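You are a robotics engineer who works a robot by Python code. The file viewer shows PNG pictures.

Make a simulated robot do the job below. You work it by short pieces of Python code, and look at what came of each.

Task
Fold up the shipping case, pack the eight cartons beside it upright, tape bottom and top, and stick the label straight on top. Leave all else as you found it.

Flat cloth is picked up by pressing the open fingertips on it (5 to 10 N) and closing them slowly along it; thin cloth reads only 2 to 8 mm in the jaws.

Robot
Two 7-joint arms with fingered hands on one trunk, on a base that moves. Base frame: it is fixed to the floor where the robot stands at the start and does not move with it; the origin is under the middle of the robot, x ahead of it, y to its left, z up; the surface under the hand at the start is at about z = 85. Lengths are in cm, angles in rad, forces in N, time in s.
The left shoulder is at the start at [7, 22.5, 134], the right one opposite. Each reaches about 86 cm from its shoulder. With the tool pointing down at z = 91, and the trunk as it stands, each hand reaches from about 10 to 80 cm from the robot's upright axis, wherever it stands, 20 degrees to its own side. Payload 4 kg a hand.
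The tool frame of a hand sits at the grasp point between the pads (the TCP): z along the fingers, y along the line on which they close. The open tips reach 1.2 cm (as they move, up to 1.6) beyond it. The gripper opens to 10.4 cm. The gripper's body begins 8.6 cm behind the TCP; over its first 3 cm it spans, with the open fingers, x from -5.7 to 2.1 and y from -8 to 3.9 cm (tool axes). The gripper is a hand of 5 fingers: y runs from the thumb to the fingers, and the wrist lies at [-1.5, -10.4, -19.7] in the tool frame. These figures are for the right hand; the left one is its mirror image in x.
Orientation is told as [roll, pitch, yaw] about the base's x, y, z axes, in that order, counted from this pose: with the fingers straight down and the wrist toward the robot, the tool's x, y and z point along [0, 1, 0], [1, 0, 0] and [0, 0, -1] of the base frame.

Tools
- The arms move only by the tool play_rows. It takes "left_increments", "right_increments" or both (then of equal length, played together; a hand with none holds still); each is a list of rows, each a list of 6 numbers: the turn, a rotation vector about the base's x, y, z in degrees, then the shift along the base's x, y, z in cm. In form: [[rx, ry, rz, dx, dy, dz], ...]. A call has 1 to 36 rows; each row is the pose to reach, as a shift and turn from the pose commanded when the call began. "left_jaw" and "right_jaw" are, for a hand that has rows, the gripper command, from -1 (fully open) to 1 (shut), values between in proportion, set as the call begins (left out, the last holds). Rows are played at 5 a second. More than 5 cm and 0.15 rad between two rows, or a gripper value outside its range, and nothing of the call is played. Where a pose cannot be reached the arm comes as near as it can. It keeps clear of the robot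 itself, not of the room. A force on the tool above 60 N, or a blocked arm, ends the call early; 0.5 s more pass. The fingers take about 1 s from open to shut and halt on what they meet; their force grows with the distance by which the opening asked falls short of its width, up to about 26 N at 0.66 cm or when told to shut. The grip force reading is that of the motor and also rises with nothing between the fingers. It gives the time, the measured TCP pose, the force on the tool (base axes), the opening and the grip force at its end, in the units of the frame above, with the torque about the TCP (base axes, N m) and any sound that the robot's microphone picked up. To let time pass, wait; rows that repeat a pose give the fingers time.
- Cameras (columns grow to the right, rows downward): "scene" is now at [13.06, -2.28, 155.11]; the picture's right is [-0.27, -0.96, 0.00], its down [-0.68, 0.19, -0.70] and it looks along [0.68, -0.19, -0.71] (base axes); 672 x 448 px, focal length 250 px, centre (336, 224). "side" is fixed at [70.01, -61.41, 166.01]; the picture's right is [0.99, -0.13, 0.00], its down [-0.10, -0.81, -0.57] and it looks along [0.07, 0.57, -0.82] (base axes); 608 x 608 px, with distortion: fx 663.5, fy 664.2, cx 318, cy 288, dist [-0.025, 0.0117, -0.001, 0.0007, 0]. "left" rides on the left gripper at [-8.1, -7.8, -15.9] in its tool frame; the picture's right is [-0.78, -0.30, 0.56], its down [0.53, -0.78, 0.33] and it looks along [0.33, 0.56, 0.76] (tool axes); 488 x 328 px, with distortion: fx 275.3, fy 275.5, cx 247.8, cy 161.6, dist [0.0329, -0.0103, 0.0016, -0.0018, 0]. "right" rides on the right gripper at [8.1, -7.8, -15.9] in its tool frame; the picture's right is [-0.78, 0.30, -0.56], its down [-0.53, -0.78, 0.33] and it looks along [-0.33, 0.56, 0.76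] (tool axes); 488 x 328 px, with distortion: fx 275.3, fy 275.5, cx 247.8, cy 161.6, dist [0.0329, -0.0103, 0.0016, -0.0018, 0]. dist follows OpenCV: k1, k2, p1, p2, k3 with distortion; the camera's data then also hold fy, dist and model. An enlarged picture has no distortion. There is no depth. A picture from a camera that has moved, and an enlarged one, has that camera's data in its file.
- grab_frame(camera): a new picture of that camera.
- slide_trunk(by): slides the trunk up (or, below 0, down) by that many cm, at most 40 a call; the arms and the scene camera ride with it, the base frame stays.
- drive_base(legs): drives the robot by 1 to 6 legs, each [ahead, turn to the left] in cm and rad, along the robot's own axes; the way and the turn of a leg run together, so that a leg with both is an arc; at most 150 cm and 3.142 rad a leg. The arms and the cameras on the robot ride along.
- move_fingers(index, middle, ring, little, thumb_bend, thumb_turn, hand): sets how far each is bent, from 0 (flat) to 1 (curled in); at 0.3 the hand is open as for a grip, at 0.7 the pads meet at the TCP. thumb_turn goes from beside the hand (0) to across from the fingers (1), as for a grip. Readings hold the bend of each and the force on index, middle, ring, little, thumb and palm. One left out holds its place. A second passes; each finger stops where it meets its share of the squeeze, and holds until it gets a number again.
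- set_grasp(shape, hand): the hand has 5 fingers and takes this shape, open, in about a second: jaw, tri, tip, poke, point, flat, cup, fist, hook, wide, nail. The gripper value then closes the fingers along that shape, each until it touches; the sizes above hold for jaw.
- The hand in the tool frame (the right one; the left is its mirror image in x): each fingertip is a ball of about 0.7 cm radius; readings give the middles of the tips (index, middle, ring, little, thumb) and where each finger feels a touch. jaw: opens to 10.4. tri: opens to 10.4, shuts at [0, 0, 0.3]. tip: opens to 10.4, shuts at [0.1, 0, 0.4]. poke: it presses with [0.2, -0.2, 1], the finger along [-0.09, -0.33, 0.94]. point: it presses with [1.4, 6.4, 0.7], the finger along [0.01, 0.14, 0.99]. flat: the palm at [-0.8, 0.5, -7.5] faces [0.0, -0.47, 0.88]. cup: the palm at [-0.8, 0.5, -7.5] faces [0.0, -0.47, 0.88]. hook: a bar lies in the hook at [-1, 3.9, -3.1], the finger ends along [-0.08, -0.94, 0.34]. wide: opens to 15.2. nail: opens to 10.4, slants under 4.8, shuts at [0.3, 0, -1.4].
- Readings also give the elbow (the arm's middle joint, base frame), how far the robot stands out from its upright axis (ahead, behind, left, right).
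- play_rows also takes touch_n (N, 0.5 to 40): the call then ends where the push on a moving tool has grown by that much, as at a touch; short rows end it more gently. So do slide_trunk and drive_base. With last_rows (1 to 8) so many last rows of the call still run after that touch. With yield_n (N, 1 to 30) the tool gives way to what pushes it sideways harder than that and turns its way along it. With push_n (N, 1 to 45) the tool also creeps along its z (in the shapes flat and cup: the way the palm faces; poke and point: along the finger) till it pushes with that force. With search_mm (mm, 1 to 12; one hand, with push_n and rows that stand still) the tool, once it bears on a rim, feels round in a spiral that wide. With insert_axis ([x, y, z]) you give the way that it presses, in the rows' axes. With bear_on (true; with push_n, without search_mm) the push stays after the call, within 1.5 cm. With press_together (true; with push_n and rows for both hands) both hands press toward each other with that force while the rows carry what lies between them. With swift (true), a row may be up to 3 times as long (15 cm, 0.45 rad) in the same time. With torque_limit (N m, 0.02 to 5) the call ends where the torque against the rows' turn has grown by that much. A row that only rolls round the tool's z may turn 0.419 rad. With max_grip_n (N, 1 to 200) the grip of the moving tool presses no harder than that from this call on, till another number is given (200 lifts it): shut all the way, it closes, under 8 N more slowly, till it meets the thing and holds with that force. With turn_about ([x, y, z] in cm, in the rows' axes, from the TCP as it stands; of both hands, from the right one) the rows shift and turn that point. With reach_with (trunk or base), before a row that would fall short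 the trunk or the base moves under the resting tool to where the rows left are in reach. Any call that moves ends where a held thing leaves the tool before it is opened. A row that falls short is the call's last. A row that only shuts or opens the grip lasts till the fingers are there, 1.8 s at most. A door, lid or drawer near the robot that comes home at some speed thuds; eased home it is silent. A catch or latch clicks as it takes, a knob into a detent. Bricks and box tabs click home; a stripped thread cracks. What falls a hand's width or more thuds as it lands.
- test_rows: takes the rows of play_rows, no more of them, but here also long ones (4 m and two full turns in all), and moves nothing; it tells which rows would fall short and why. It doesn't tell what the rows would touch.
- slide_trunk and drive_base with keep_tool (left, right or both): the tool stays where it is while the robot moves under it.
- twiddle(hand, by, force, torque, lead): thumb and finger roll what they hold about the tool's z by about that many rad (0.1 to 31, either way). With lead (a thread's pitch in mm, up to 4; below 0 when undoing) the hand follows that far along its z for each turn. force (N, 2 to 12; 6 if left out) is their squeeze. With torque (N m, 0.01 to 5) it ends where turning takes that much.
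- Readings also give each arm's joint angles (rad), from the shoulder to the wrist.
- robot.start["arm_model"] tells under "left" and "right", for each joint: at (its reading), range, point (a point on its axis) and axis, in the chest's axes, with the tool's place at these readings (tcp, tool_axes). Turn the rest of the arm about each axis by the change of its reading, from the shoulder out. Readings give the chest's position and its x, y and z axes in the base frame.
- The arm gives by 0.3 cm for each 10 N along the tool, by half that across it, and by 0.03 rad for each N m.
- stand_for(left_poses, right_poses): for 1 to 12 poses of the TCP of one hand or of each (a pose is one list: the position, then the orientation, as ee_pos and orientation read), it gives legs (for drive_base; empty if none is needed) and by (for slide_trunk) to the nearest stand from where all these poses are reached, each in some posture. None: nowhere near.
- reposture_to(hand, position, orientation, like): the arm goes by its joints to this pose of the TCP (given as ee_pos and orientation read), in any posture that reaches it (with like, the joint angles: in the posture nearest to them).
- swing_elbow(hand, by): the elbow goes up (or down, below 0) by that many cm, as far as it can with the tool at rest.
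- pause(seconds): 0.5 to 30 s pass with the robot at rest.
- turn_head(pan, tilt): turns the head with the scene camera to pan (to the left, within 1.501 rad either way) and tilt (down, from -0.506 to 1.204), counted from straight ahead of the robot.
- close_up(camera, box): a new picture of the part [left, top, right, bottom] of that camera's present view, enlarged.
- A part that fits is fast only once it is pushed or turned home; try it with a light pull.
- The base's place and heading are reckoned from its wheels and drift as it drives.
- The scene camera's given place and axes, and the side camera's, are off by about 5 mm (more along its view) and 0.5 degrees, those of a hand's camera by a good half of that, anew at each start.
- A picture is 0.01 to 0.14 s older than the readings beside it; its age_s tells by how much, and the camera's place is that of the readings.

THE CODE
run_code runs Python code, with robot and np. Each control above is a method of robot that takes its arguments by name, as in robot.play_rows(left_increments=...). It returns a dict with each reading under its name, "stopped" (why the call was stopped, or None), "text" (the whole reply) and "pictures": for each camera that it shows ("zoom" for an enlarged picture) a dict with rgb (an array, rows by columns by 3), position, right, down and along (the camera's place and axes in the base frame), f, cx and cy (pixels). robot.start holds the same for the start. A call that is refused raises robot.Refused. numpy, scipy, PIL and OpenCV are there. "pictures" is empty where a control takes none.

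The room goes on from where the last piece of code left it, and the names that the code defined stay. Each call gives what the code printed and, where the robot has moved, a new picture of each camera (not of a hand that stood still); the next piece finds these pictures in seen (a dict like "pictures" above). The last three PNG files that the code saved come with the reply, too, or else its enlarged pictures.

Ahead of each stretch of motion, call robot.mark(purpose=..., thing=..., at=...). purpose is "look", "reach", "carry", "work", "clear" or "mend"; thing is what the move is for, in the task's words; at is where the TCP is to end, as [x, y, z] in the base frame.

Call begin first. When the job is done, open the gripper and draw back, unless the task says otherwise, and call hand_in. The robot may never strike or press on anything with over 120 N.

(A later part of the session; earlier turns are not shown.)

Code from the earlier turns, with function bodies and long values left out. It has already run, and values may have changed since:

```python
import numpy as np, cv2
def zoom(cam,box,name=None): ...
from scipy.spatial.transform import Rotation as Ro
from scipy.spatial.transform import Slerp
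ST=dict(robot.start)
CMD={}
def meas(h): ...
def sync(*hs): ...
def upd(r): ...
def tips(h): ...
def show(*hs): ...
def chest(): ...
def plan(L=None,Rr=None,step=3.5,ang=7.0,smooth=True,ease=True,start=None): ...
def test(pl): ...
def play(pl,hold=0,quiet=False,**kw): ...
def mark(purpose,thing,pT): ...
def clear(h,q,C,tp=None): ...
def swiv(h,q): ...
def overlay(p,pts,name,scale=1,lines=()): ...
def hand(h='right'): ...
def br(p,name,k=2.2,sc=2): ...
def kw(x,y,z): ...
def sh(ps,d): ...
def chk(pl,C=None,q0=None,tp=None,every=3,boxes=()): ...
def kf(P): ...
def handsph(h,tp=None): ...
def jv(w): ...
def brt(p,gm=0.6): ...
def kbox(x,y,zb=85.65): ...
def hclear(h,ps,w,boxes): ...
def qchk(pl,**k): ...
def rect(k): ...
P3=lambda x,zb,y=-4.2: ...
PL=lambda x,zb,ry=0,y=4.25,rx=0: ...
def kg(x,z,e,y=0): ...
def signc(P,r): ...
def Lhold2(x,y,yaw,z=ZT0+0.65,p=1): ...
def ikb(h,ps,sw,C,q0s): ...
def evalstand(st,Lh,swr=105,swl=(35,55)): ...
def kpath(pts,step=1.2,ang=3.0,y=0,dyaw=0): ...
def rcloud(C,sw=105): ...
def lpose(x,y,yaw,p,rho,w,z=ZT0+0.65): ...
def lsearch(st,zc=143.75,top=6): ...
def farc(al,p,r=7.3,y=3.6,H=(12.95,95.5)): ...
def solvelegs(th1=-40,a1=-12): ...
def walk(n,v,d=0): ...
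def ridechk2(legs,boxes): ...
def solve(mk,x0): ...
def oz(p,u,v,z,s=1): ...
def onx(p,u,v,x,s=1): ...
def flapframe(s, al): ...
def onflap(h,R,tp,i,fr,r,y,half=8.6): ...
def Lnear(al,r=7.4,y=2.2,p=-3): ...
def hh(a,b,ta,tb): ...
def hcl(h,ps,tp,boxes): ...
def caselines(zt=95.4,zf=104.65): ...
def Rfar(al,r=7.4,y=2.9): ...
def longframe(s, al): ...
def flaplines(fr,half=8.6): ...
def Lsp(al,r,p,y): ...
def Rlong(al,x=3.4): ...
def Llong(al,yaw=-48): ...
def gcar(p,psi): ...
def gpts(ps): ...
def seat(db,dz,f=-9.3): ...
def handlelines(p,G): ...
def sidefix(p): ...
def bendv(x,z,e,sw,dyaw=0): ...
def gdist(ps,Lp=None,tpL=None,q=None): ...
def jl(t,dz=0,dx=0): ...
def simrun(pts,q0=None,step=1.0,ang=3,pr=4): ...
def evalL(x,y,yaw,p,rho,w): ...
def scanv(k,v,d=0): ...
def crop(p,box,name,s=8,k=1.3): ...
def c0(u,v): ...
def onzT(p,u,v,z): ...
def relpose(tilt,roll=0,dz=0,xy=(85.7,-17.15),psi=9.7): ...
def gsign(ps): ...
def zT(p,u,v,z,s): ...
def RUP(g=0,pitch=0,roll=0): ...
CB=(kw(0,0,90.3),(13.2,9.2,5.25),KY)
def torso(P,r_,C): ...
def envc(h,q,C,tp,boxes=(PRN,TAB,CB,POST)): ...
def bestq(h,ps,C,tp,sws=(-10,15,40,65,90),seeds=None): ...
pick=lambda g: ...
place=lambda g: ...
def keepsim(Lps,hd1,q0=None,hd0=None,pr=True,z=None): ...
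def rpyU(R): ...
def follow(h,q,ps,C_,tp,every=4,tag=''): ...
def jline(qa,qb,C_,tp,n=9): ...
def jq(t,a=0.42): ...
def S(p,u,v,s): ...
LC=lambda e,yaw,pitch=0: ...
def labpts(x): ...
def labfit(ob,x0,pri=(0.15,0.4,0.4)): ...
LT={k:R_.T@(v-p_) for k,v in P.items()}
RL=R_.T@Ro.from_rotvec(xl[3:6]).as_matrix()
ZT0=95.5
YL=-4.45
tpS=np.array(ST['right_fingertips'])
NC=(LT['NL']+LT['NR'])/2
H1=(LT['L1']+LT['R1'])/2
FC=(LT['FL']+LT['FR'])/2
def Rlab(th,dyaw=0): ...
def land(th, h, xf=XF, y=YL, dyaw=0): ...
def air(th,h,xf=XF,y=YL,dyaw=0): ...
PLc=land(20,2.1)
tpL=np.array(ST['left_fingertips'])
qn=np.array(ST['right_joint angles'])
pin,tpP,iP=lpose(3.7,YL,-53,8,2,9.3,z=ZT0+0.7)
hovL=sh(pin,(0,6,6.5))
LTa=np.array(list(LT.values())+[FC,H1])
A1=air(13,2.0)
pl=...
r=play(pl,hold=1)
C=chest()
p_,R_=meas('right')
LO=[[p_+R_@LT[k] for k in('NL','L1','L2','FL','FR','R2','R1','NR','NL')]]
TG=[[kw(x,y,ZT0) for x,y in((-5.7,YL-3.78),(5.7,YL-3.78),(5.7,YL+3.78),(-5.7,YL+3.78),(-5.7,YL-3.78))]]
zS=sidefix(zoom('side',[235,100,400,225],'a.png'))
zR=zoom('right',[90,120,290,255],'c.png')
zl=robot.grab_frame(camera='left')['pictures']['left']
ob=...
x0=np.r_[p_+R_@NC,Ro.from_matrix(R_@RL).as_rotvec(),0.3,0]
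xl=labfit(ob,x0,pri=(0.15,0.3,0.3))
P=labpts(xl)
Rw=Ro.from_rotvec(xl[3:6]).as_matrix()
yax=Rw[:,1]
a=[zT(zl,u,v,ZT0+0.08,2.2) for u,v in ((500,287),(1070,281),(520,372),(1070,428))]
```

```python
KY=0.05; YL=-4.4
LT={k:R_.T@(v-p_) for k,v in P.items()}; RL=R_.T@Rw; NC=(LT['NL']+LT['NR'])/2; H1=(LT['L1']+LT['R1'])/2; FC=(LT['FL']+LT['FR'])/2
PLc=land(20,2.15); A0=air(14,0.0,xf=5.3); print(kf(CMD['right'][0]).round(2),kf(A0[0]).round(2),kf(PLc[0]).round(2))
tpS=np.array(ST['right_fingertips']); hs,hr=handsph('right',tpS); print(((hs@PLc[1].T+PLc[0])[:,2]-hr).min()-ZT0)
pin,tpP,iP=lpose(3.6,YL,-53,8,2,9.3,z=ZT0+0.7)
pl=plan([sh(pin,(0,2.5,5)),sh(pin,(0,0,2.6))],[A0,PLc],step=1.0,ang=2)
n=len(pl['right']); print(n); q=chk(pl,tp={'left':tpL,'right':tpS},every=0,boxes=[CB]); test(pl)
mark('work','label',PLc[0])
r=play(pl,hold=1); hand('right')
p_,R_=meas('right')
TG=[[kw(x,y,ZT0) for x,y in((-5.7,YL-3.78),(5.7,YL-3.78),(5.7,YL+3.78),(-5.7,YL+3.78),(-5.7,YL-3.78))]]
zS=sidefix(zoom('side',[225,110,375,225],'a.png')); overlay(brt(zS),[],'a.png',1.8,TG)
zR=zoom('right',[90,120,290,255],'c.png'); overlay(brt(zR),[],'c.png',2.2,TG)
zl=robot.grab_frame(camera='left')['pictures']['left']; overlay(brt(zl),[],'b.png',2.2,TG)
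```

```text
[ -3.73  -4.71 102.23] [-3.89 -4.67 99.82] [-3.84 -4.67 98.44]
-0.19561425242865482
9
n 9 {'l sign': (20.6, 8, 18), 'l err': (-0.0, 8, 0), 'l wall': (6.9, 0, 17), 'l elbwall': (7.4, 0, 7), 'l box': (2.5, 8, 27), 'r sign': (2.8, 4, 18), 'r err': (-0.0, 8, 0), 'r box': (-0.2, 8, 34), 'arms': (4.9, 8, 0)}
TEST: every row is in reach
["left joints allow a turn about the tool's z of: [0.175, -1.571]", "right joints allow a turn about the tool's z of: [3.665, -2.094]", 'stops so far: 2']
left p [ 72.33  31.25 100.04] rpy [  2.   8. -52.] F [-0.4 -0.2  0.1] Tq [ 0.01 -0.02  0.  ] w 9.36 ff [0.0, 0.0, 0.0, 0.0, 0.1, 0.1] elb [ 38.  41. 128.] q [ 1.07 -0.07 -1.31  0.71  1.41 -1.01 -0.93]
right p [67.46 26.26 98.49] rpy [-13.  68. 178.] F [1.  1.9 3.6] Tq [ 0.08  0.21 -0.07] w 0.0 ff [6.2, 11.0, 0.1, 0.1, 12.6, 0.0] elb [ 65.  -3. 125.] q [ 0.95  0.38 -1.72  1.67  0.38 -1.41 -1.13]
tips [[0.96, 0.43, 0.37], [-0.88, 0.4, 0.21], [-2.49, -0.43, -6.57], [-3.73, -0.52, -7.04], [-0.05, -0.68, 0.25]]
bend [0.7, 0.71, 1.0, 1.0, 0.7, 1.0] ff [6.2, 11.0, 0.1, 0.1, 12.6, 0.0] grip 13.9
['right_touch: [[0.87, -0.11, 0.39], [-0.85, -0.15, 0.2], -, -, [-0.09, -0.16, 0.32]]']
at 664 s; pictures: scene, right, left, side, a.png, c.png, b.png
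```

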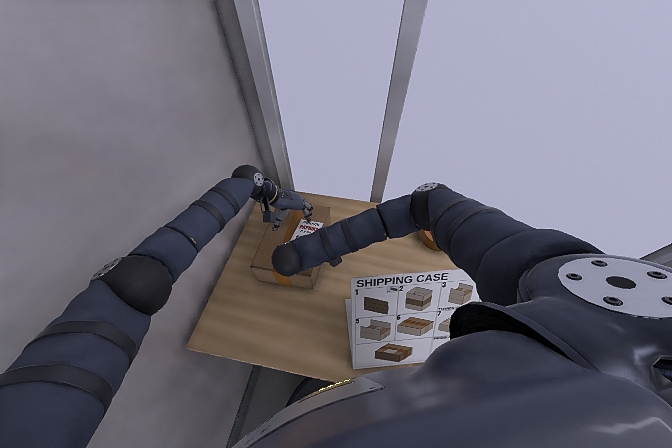

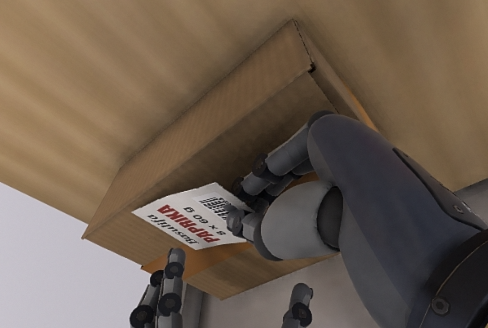

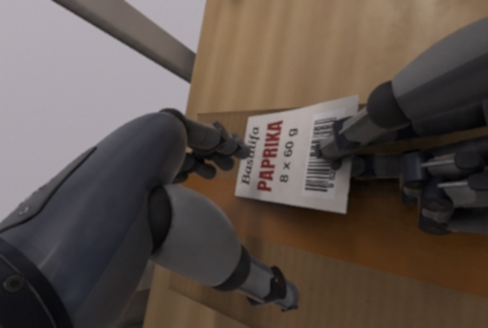

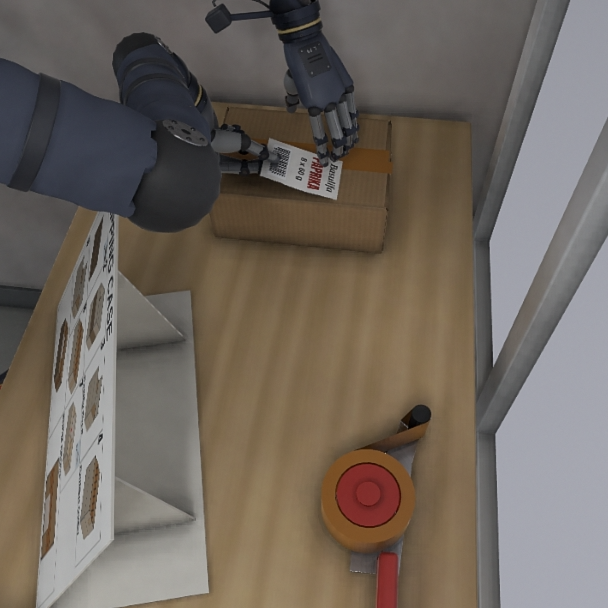

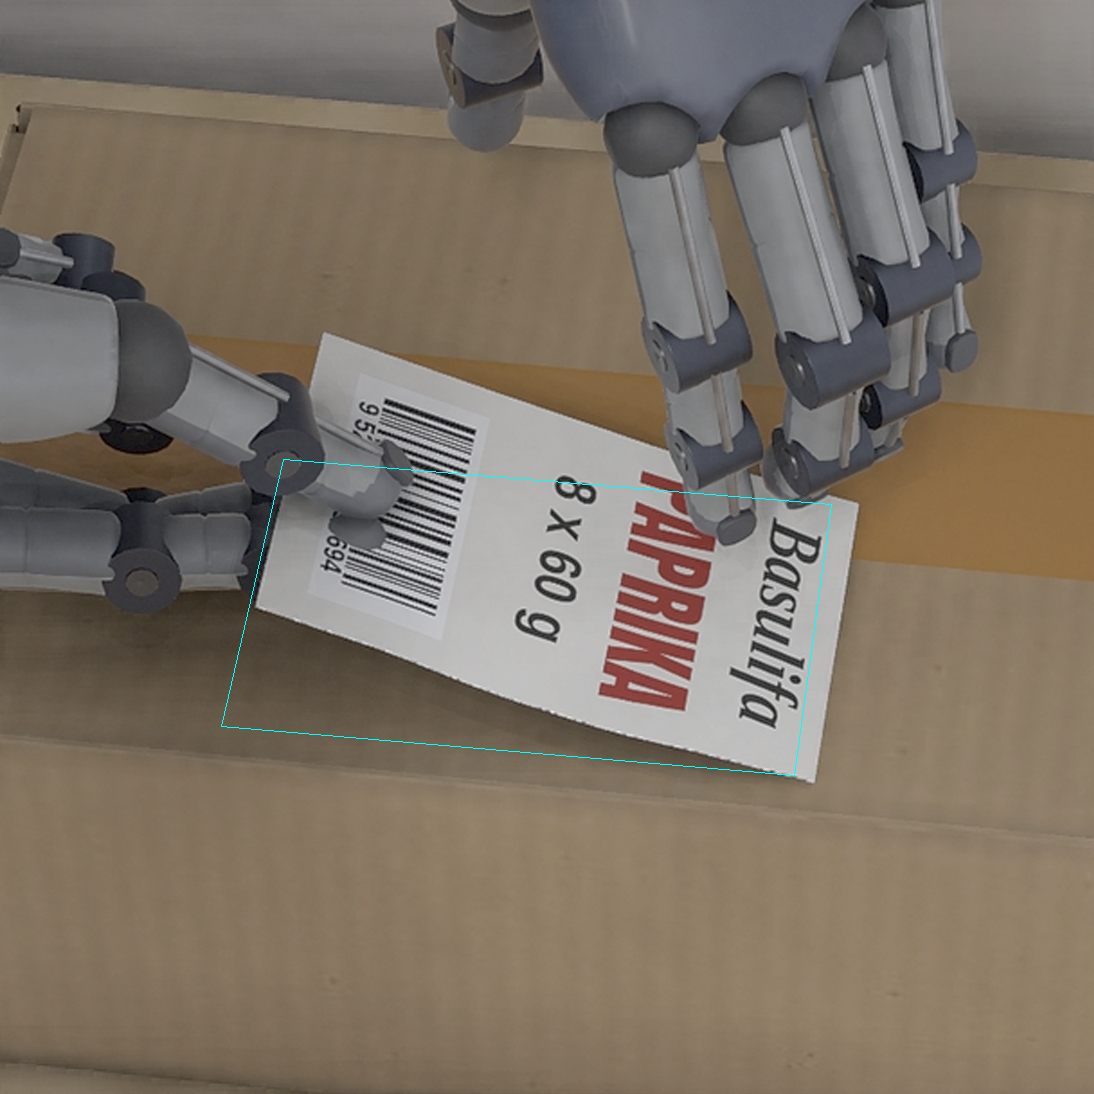

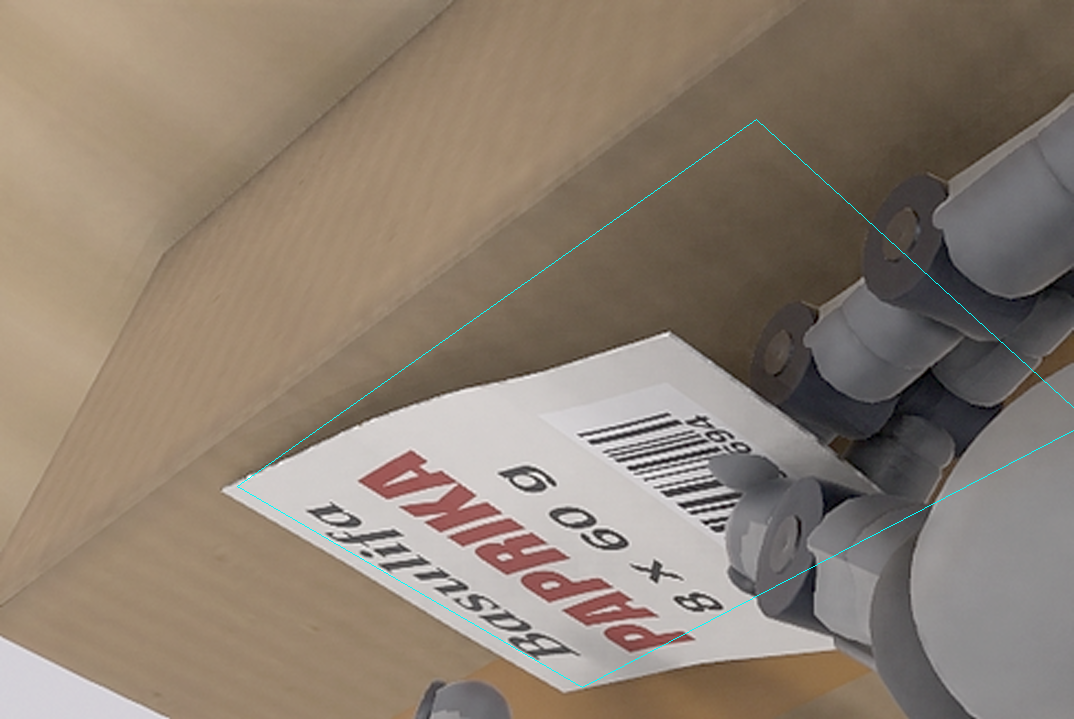

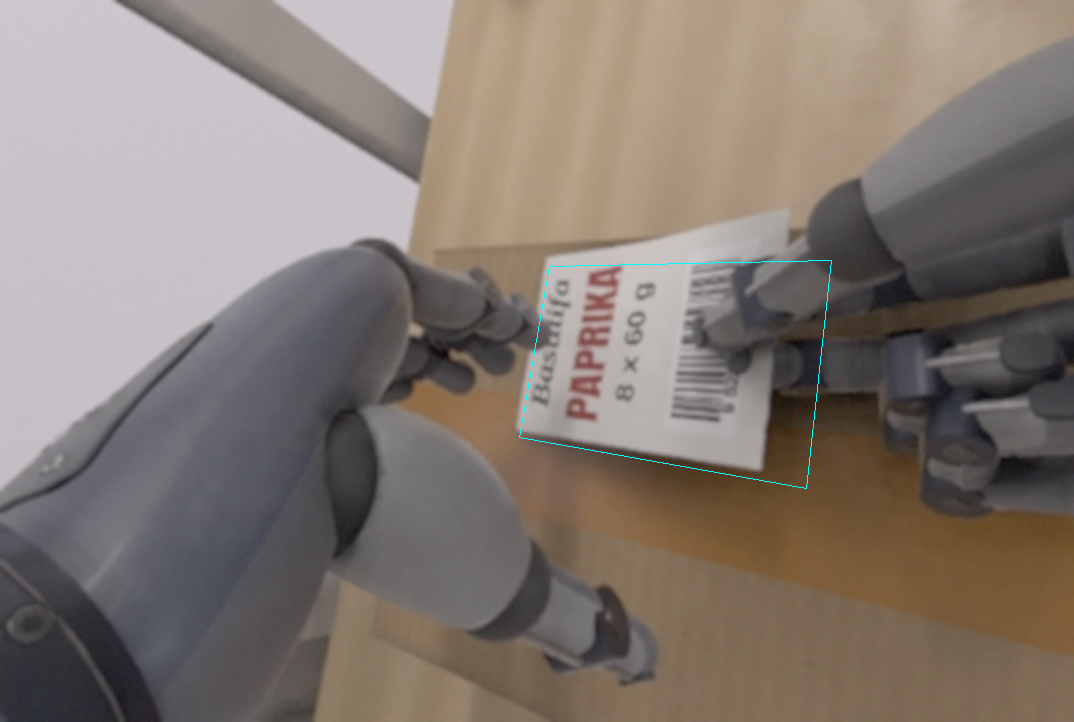

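```python
ob=[(zR,2.2,{'FR':(222,489),'FL':(566,692),'NR':(669,331)}),(zS,1.8,{'NL':(324,332),'FL':(858,503),'FR':(815,783),'NR':(256,607)}),(zl,2.2,{'FL':(515,428),'FR':(546,255),'NR':(790,210),'NL':(763,471)})]
xl=labfit(ob,np.r_[p_+R_@NC,Ro.from_matrix(R_@RL).as_rotvec(),0,0],pri=(0.15,0.3,0.3)); P=labpts(xl)
for k in P: print(k,kf(P[k]).round(2))
Rw=Ro.from_rotvec(xl[3:6]).as_matrix(); yax=Rw[:,1]; print('label y axis',yax.round(3),'yaw %.2f roll %.2f'%(np.degrees(np.arctan2(-yax[0],yax[1])),np.degrees(np.arcsin(yax[2]))))
print(kf(tips('left')).round(2)[:2])
```

```text
rms 0.90 offs [-0.03 -0.08  0.15 -0.23  0.23 -0.3   0.36  0.09 -0.3 ] hinges [8.1 8.1]
NL [-4.79 -0.81 99.1 ]
NR [-4.84 -8.36 99.04]
L1 [-1.05 -0.83 98.48]
R1 [-1.09 -8.38 98.42]
L2 [ 2.58 -0.84 97.33]
R2 [ 2.53 -8.39 97.27]
FL [ 6.   -0.84 95.69]
FR [ 5.96 -8.39 95.63]
label y axis [0.01 1.   0.01] yaw -0.28 roll 0.48
[[ 3.63 -4.45 98.88]
 [ 5.   -3.32 98.96]]
at 664 s; pictures: none, as the robot has not moved
```

```python
pin,tpP,iP=lpose(3.6,-4.9,-53,8,1.5,9.3,z=ZT0+0.7-0.33)
lp=[sh(pin,(0,0.2,2.0)),sh(pin,(0,0.1,1.3)),sh(pin,(0,0,0.7)),sh(pin,(0,0,0.3)),pin]
rp=[sh(CMD['right'],(0,0.05,0.2))]*5
mark('work','label',pin[0])
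r=play({'left':lp,'right':rp},hold=4); hand('left'); hand('right'); print([l for l in r['text'].split('\n') if 'mean' in l or 'heard' in l]); print(kf(tips('left')).round(2)[:2])
zS=sidefix(zoom('side',[225,110,375,225],'a.png')); overlay(brt(zS),[],'a.png',1.8,TG)
zR=zoom('right',[90,120,290,255],'c.png'); overlay(brt(zR),[],'c.png',2.2,TG)
```

```text
["left joints allow a turn about the tool's z of: [0.175, -1.047]", "right joints allow a turn about the tool's z of: [3.665, -2.094]", 'stops so far: 2']
left p [71.01 29.7  97.23] rpy [  2.   7. -53.] F [-1.  -0.1  3. ] Tq [-0.12 -0.08  0.03] w 9.28 ff [0.0, 3.2, 0.0, 0.0, 0.0, 0.1] elb [ 38.  41. 128.] q [ 1.07 -0.05 -1.48  0.74  1.54 -0.91 -0.92]
right p [67.26 26.32 98.52] rpy [-13.  68. 179.] F [0.1 0.1 0.7] Tq [0.03 0.04 0.  ] w 0.0 ff [6.5, 6.6, 0.1, 0.0, 11.9, 0.0] elb [ 65.  -3. 125.] q [ 0.96  0.38 -1.72  1.67  0.38 -1.42 -1.14]
tips [[-0.72, 5.37, 0.39], [1.06, 5.3, 0.39], [2.77, 5.28, 0.05], [4.26, 5.36, -1.74], [0.08, -5.38, 0.3]]
bend [0.34, 0.35, 0.35, 0.35, 0.33, 0.98] ff [0.0, 3.2, 0.0, 0.0, 0.0, 0.1] grip 0.1
['left_touch: [-, [0.69, 5.38, 1.19], -, -, -]']
tips [[0.96, 0.43, 0.37], [-0.79, 0.36, 0.35], [-2.49, -0.43, -6.57], [-3.73, -0.52, -7.04], [-0.05, -0.68, 0.25]]
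bend [0.7, 0.71, 1.0, 1.0, 0.7, 1.0] ff [6.5, 6.6, 0.1, 0.0, 11.9, 0.0] grip 13.8
['right_touch: [[0.91, -0.17, 0.37], [-0.76, -0.02, 0.23], -, -, [0.03, -0.13, 0.35]]']
['left_mean force: [-0.42, 0.05, 2.8]', 'right_mean force: [0.32, -0.15, 0.49]']
[[ 2.27 -6.03 96.13]
 [ 3.65 -4.91 96.19]]
at 666 s; pictures: scene, left, side, a.png, c.png
```

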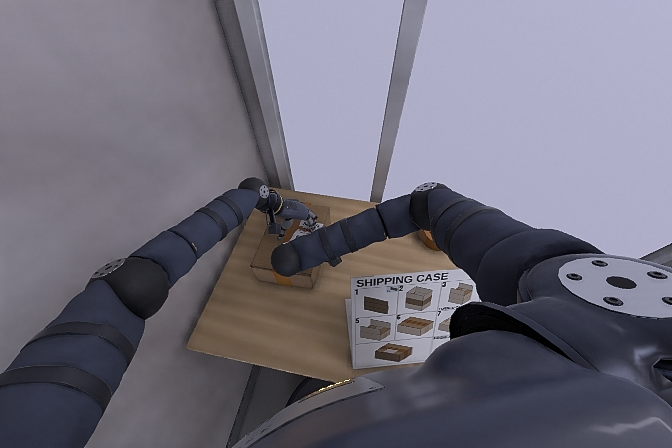

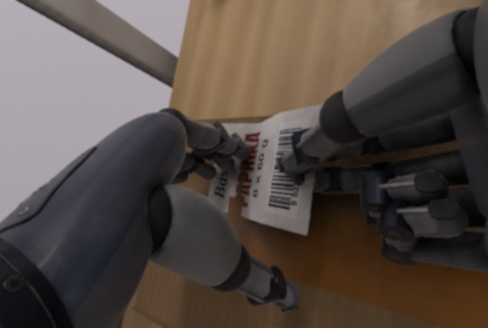

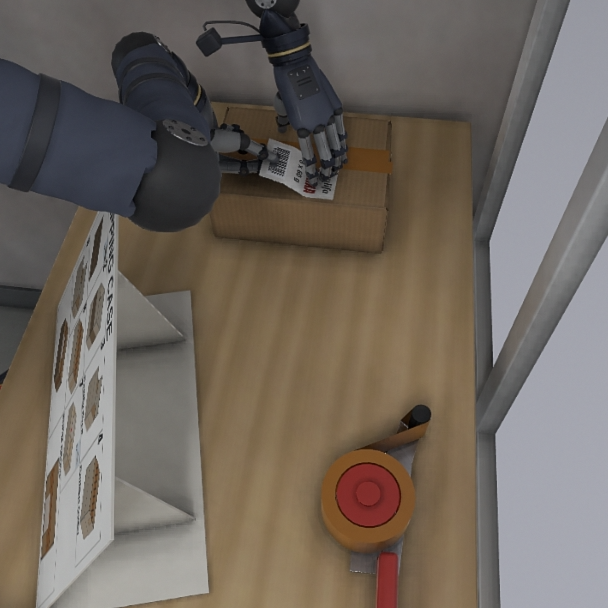

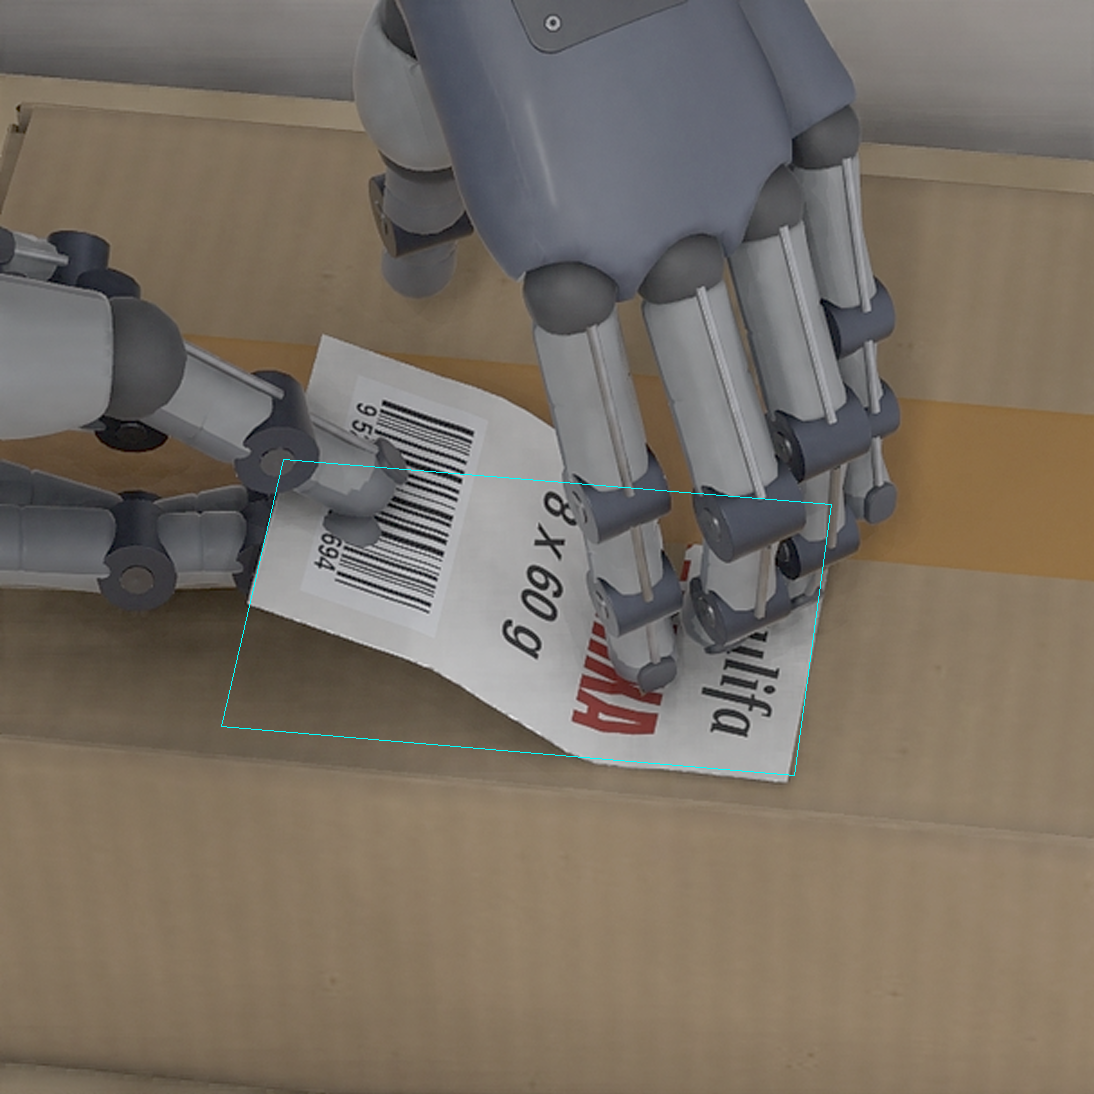

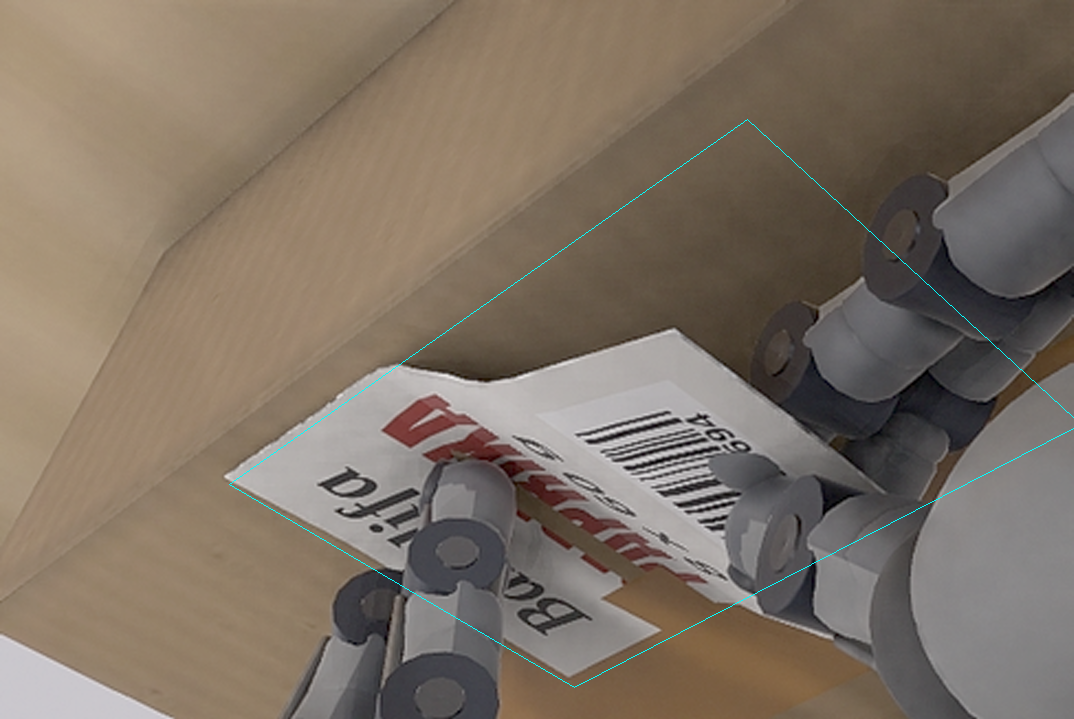

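```python
pin2=sh(pin,(0,0,-0.25))
r=play({'left':[pin2]*4}); print([l for l in r['text'].split('\n') if 'mean' in l or 'heard' in l]); hand('left')
cur=CMD['right']
W=[sh(cur,(-0.2,0,0.55)),sh(cur,(-1.8,0.2,0.8)),sh(cur,(-3.8,0.6,1.4)),sh(cur,(-4.6,0.3,5)),(np.array([64,23,111.]),RUP(14,18)),(np.array([72,13,119.]),RUP(16,14))]
rp=[W[0],W[0],W[1]]+plan(None,W[2:],step=3.2,start={'right':W[1]})['right']
tp2=tpS.copy(); tp2[:2,1]+=0.9; tp2[4,1]-=0.9
C=chest(); q=chk({'right':rp},tp={'right':tp2},every=3,boxes=[CB]); test({'right':rp})
mark('clear','label',rp[-1][0])
r=play({'right':rp},right_jaw=jv(1.8)); show('left'); hand('right')
zS=sidefix(zoom('side',[225,110,375,225],'a.png')); overlay(brt(zS),[],'a.png',1.8,TG)
zl=robot.grab_frame(camera='left')['pictures']['left']; overlay(brt(zl),[],'b.png',2.2,TG)
```

```text
["left joints allow a turn about the tool's z of: [0.175, -1.047]", 'stops so far: 2']
left p [70.98 29.56 97.23] rpy [  2.   7. -53.] F [-1.5 -0.4  9.7] Tq [-0.36 -0.31 -0.05] w 9.28 ff [0.0, 9.0, 0.0, 0.1, 0.0, 0.0] elb [ 38.  40. 128.] q [ 1.07 -0.05 -1.47  0.74  1.55 -0.9  -0.93]
['left_mean force: [-1.4, 0.93, 8.51]', 'right_mean force: [1.54, -0.01, -0.69]']
tips [[-0.72, 5.37, 0.39], [1.06, 5.22, 0.4], [2.77, 5.28, 0.05], [4.26, 5.36, -1.74], [0.08, -5.38, 0.3]]
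bend [0.34, 0.36, 0.35, 0.35, 0.33, 0.98] ff [0.0, 9.0, 0.0, 0.1, 0.0, 0.0] grip 0.1
['left_touch: [-, [0.68, 5.28, 1.16], -, -, -]']
0 r [67. 26. 99.] elb [ 65.  -3. 125.] [ 1.   0.4 -1.7  1.7  0.4 -1.4 -1.1]
3 r [ 64.  27. 100.] elb [ 64.  -2. 125.] [ 1.   0.3 -1.7  1.7  0.4 -1.5 -1.1]
6 r [ 63.  25. 108.] elb [ 67.  -1. 130.] [ 1.2  0.4 -1.8  2.   0.5 -1.7 -1. ]
9 r [ 66.  20. 114.] elb [ 70.  -4. 139.] [ 1.5  0.5 -2.   2.2  0.7 -1.6 -0.9]
12 r [ 71.  14. 119.] elb [ 71. -13. 145.] [ 1.7  0.8 -2.1  2.4  0.7 -1.5 -1. ]
13 r [ 72.  13. 119.] elb [ 71. -15. 145.] [ 1.7  0.8 -2.1  2.4  0.7 -1.5 -1.1]
n 14 {'r sign': (2.9, 2, 18), 'r err': (-0.0, 13, 0), 'r box': (0.0, 0, 34), 'arms': (1.6, 1, 0)}
TEST: every row is in reach
["right joints allow a turn about the tool's z of: [5.585, -1.571]", 'stops so far: 2']
right p [ 71.91  12.9  119.25] rpy [  -1.   76. -165.] F [-0.1  0.1  0.2] Tq [ 0.02 -0.01 -0.01] w 1.78 ff [0.1, 0.8, 0.0, 0.0, 0.1, 0.0] elb [ 70. -18. 136.] q [ 1.24  0.91 -1.59  2.38  0.56 -1.69 -1.34]
left p [71.09 29.41 97.37] rpy [  2.   7. -53.] F [ 1.3 -3.6  6.2] Tq [-0.31 -0.29 -0.08] w 9.33 ff [0.1, 6.7, 0.0, 0.0, 0.1, 0.0] elb [ 38.  41. 127.] q [ 1.07 -0.05 -1.47  0.73  1.55 -0.9  -0.93]
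tips [[0.89, 1.57, 0.45], [-0.87, 1.8, 0.38], [-2.53, -0.65, -5.63], [-3.56, -0.85, -6.2], [0.03, -1.69, 0.3]]
bend [0.63, 0.62, 0.95, 0.96, 0.63, 1.0] ff [0.1, 0.8, 0.0, 0.0, 0.1, 0.0] grip 0.0
['right_touch: [-, [-0.96, 1.04, 0.35], -, -, -]']
at 670 s; pictures: scene, right, side, a.png, b.png
```

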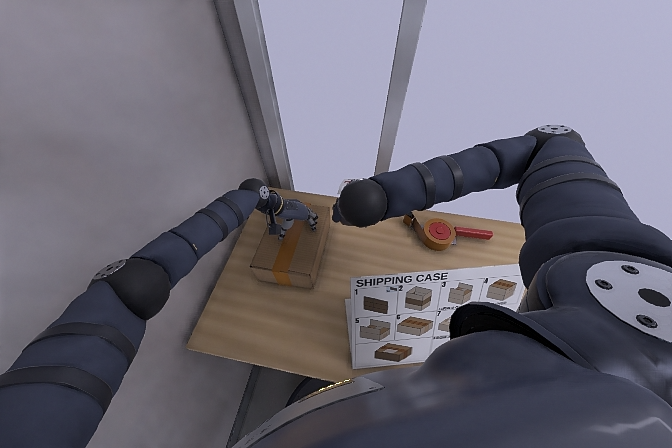

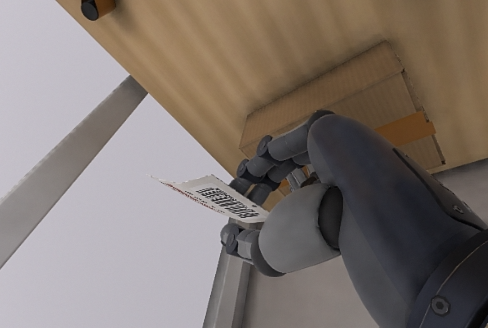

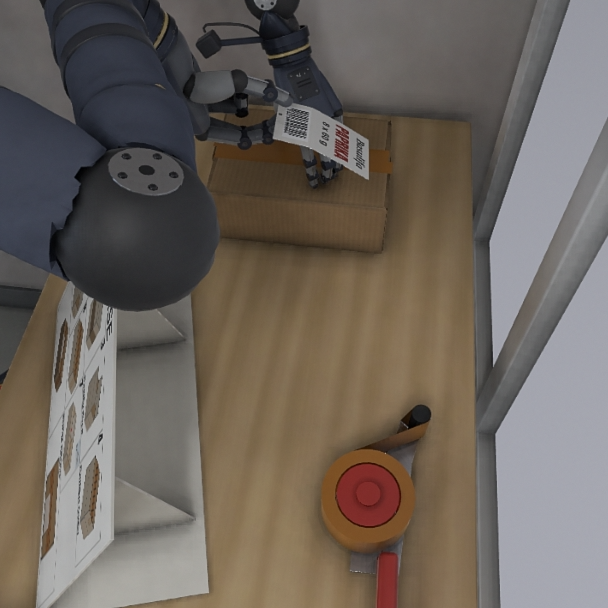

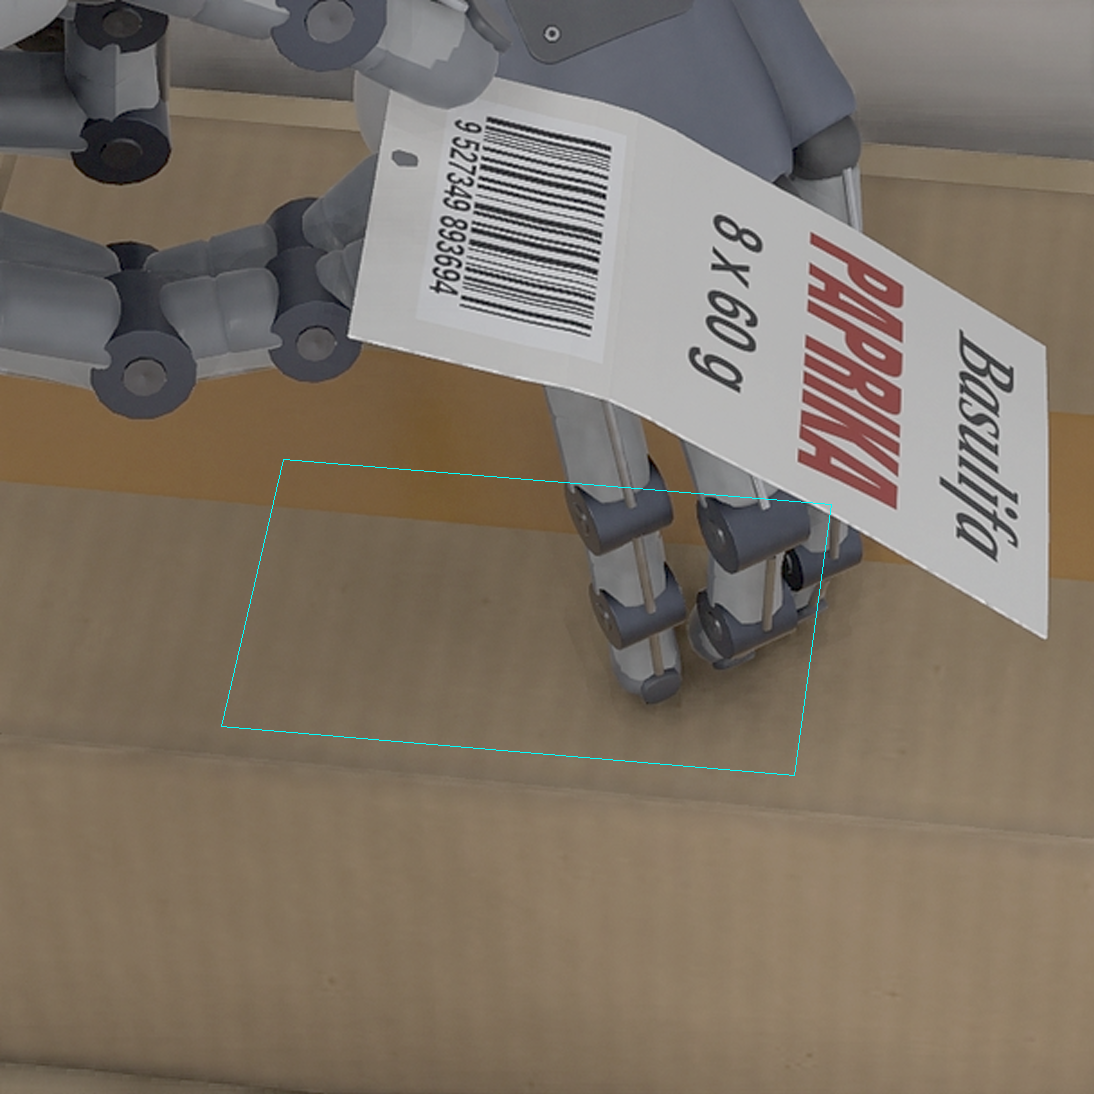

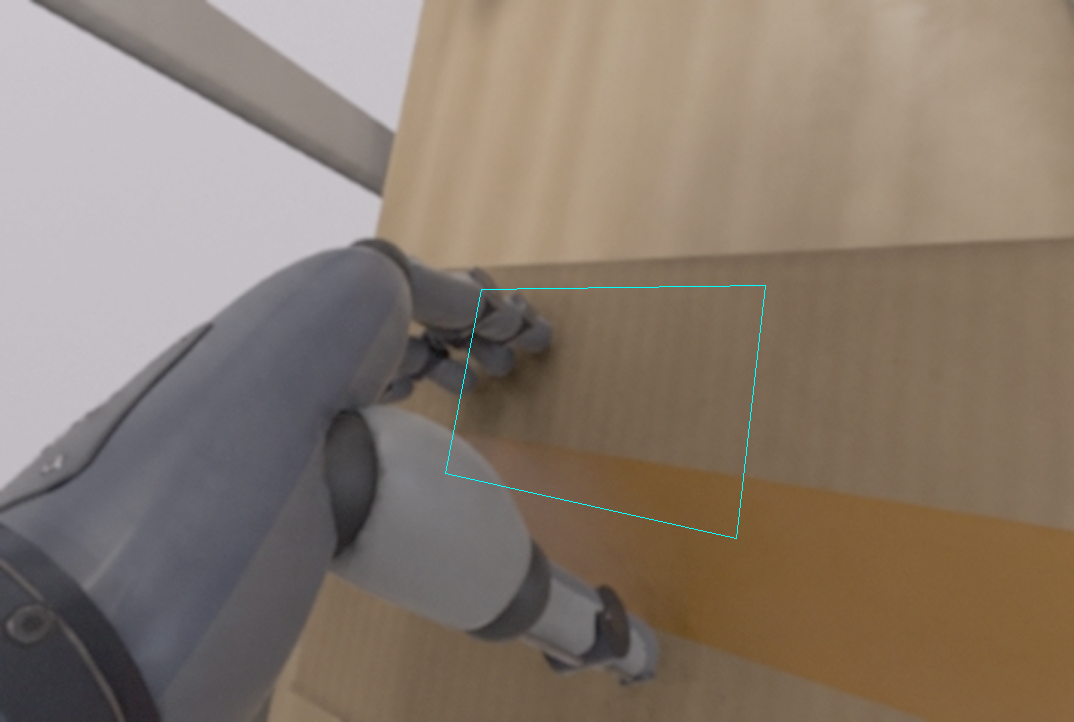

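```python
zS=sidefix(zoom('side',[250,90,320,160],'a.png')); br(zS,'a.png',1.7,1.7)
zR=zoom('right',[180,150,290,224],'c.png'); br(zR,'c.png',1.7,2.2)
zP=zoom('scene',[320,165,380,225],'b.png'); br(zP,'b.png',1.5,1.5)
print(r['text'])
```

```text
time: 670.2
left_ee_pos: [76.09, 11.34, 97.37]
left_orientation: [0.03, 0.118, -1.167]
left_contact_force: [0.4, -3.8, 6.2]
left_torque: [-0.37, -0.21, -0.08]
left_width: 9.33
left_grip_force: 0.1
left_shape: jaw
left_bend: [0.34, 0.34, 0.35, 0.35, 0.33, 0.98]
left_finger forces: [0.1, 6.7, 0.0, 0.0, 0.1, 0.0]
left_fingertips: [[-0.72, 5.37, 0.39], [1.06, 5.43, 0.29], [2.77, 5.28, 0.05], [4.26, 5.36, -1.74], [0.08, -5.38, 0.3]]
left_touch: [-, [0.72, 5.51, 1.09], -, -, -]
left_joint angles: [1.066, -0.052, -1.471, 0.733, 1.548, -0.899, -0.93]
left_elbow: [46.55, 30.4, 127.47]
right_ee_pos: [72.89, -4.88, 119.25]
right_orientation: [-0.017, 1.327, -3.123]
right_contact_force: [-0.1, 0.1, 0.2]
right_torque: [0.02, -0.02, -0.01]
right_width: 1.78
right_grip_force: 0.0
right_shape: tri
right_bend: [0.63, 0.62, 0.95, 0.96, 0.63, 1.0]
right_finger forces: [0.1, 0.8, 0.0, 0.0, 0.1, 0.0]
right_fingertips: [[0.89, 1.57, 0.45], [-0.87, 1.8, 0.38], [-2.53, -0.65, -5.63], [-3.56, -0.85, -6.2], [0.03, -1.69, 0.3]]
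right_touch: [-, [-0.96, 1.04, 0.35], -, -, -]
right_joint angles: [1.243, 0.908, -1.593, 2.375, 0.565, -1.686, -1.342]
right_elbow: [63.3, -34.3, 136.4]
right joints allow a turn about the tool's z of: [5.585, -1.571]
trunk travel left (down, up): [-92.9, 1.1]
robot x, y, heading: [20.38, -0.34, 0.381]
stands out: [62.7, 27.0, 30.8, 53.8]
chest position: [19.95, -0.49, 143.39]
chest axes: [[0.9292, 0.3696, 0.0007], [-0.3696, 0.9292, 0.0004], [-0.0005, -0.0007, 1.0]]
head pan, tilt: [-0.422, 0.951]
stops so far: 2
at 670 s; pictures: a.png, c.png, b.png
```

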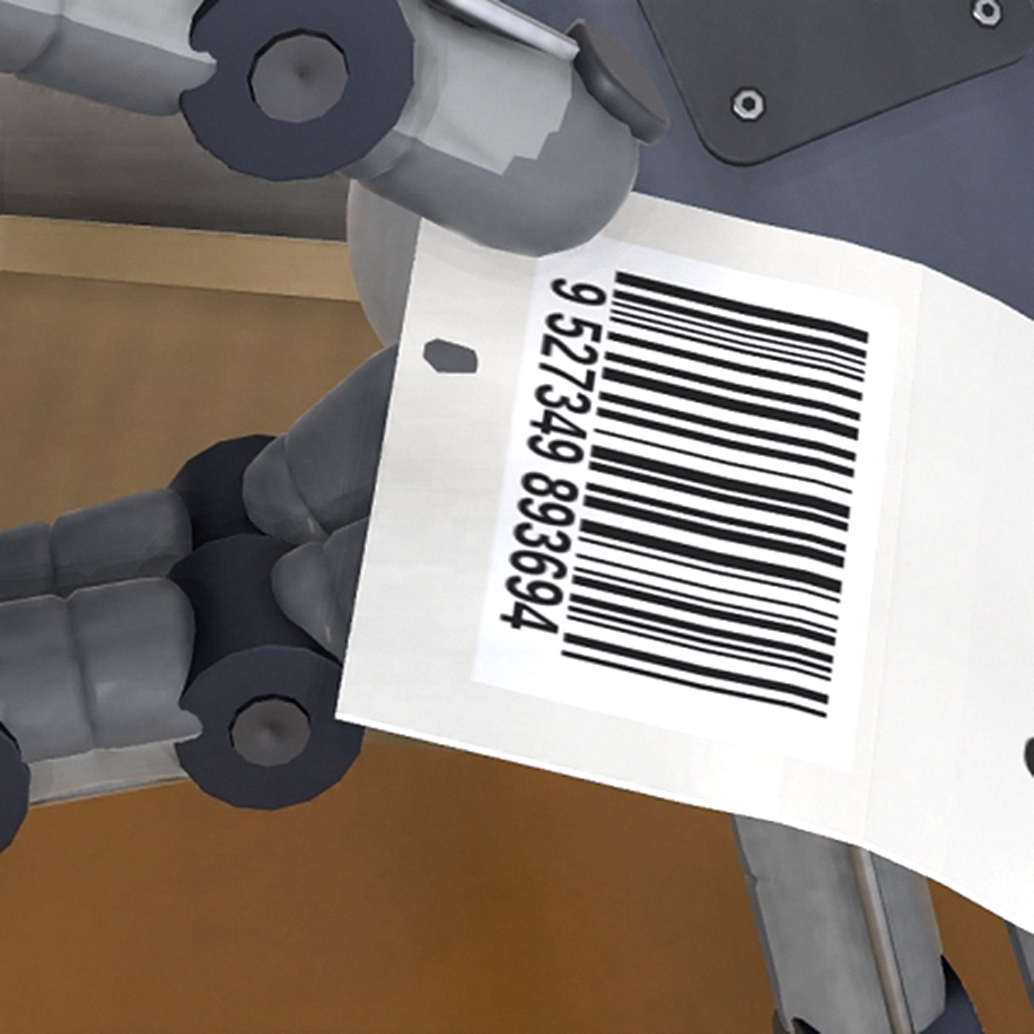

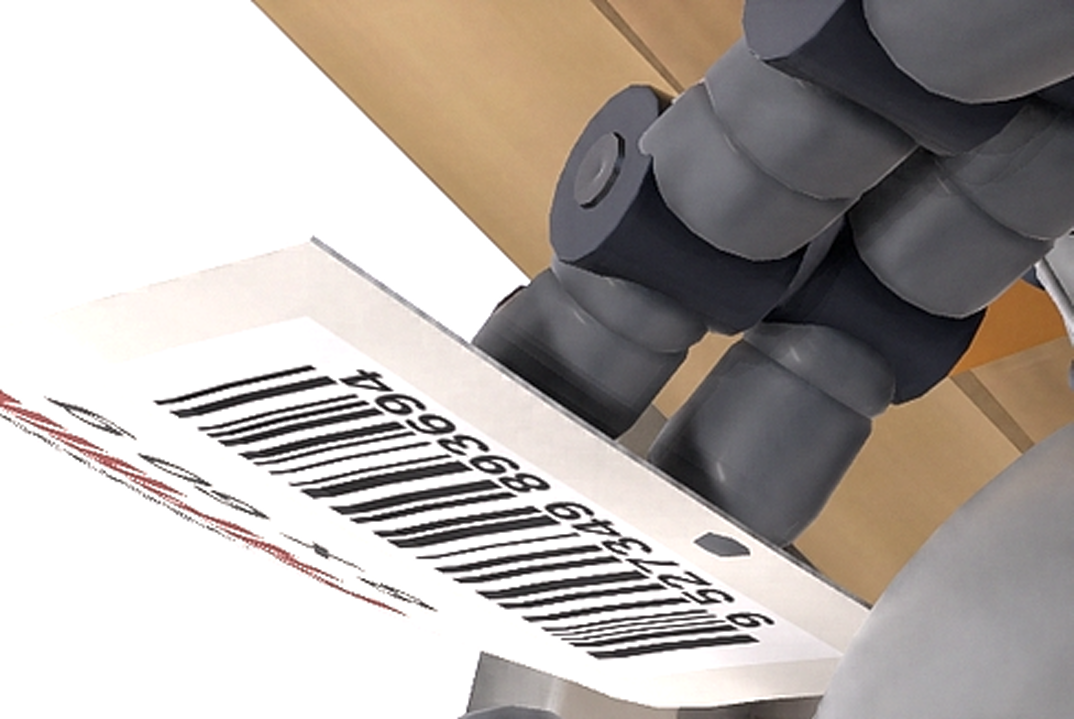

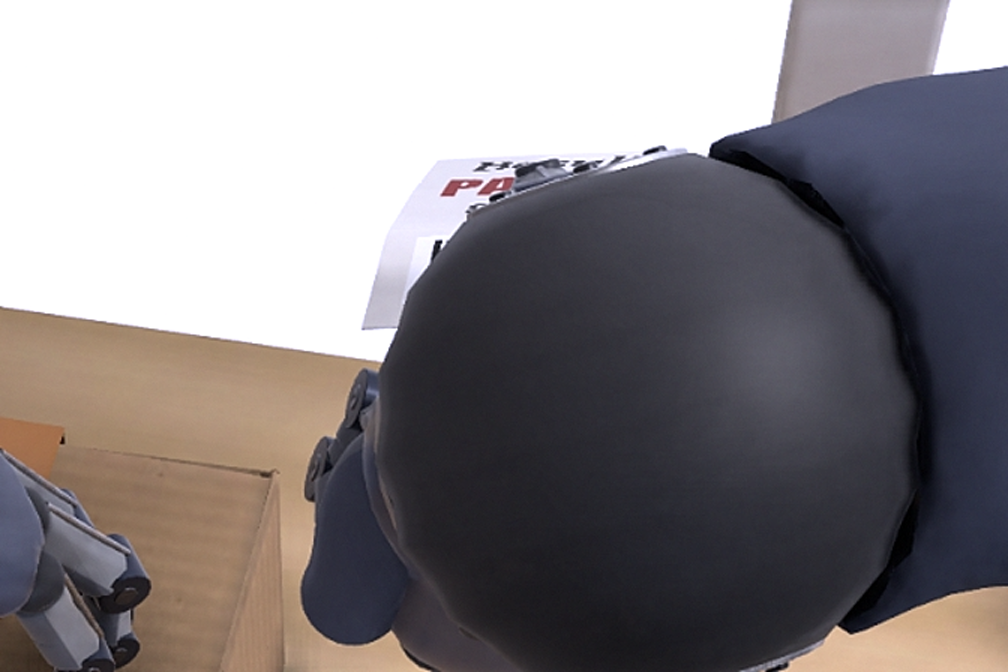

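```python
zS=sidefix(zoom('side',[225,110,375,225],'a.png')); zS2=sidefix(zoom('side',[260,85,380,190],'a.png')); br(zS2,'a.png',1.3,1.7)
zR=zoom('right',[135,150,290,254],'c.png'); br(zR,'c.png',1.0,2.2)
```

```text
at 670 s; pictures: a.png, c.png
```

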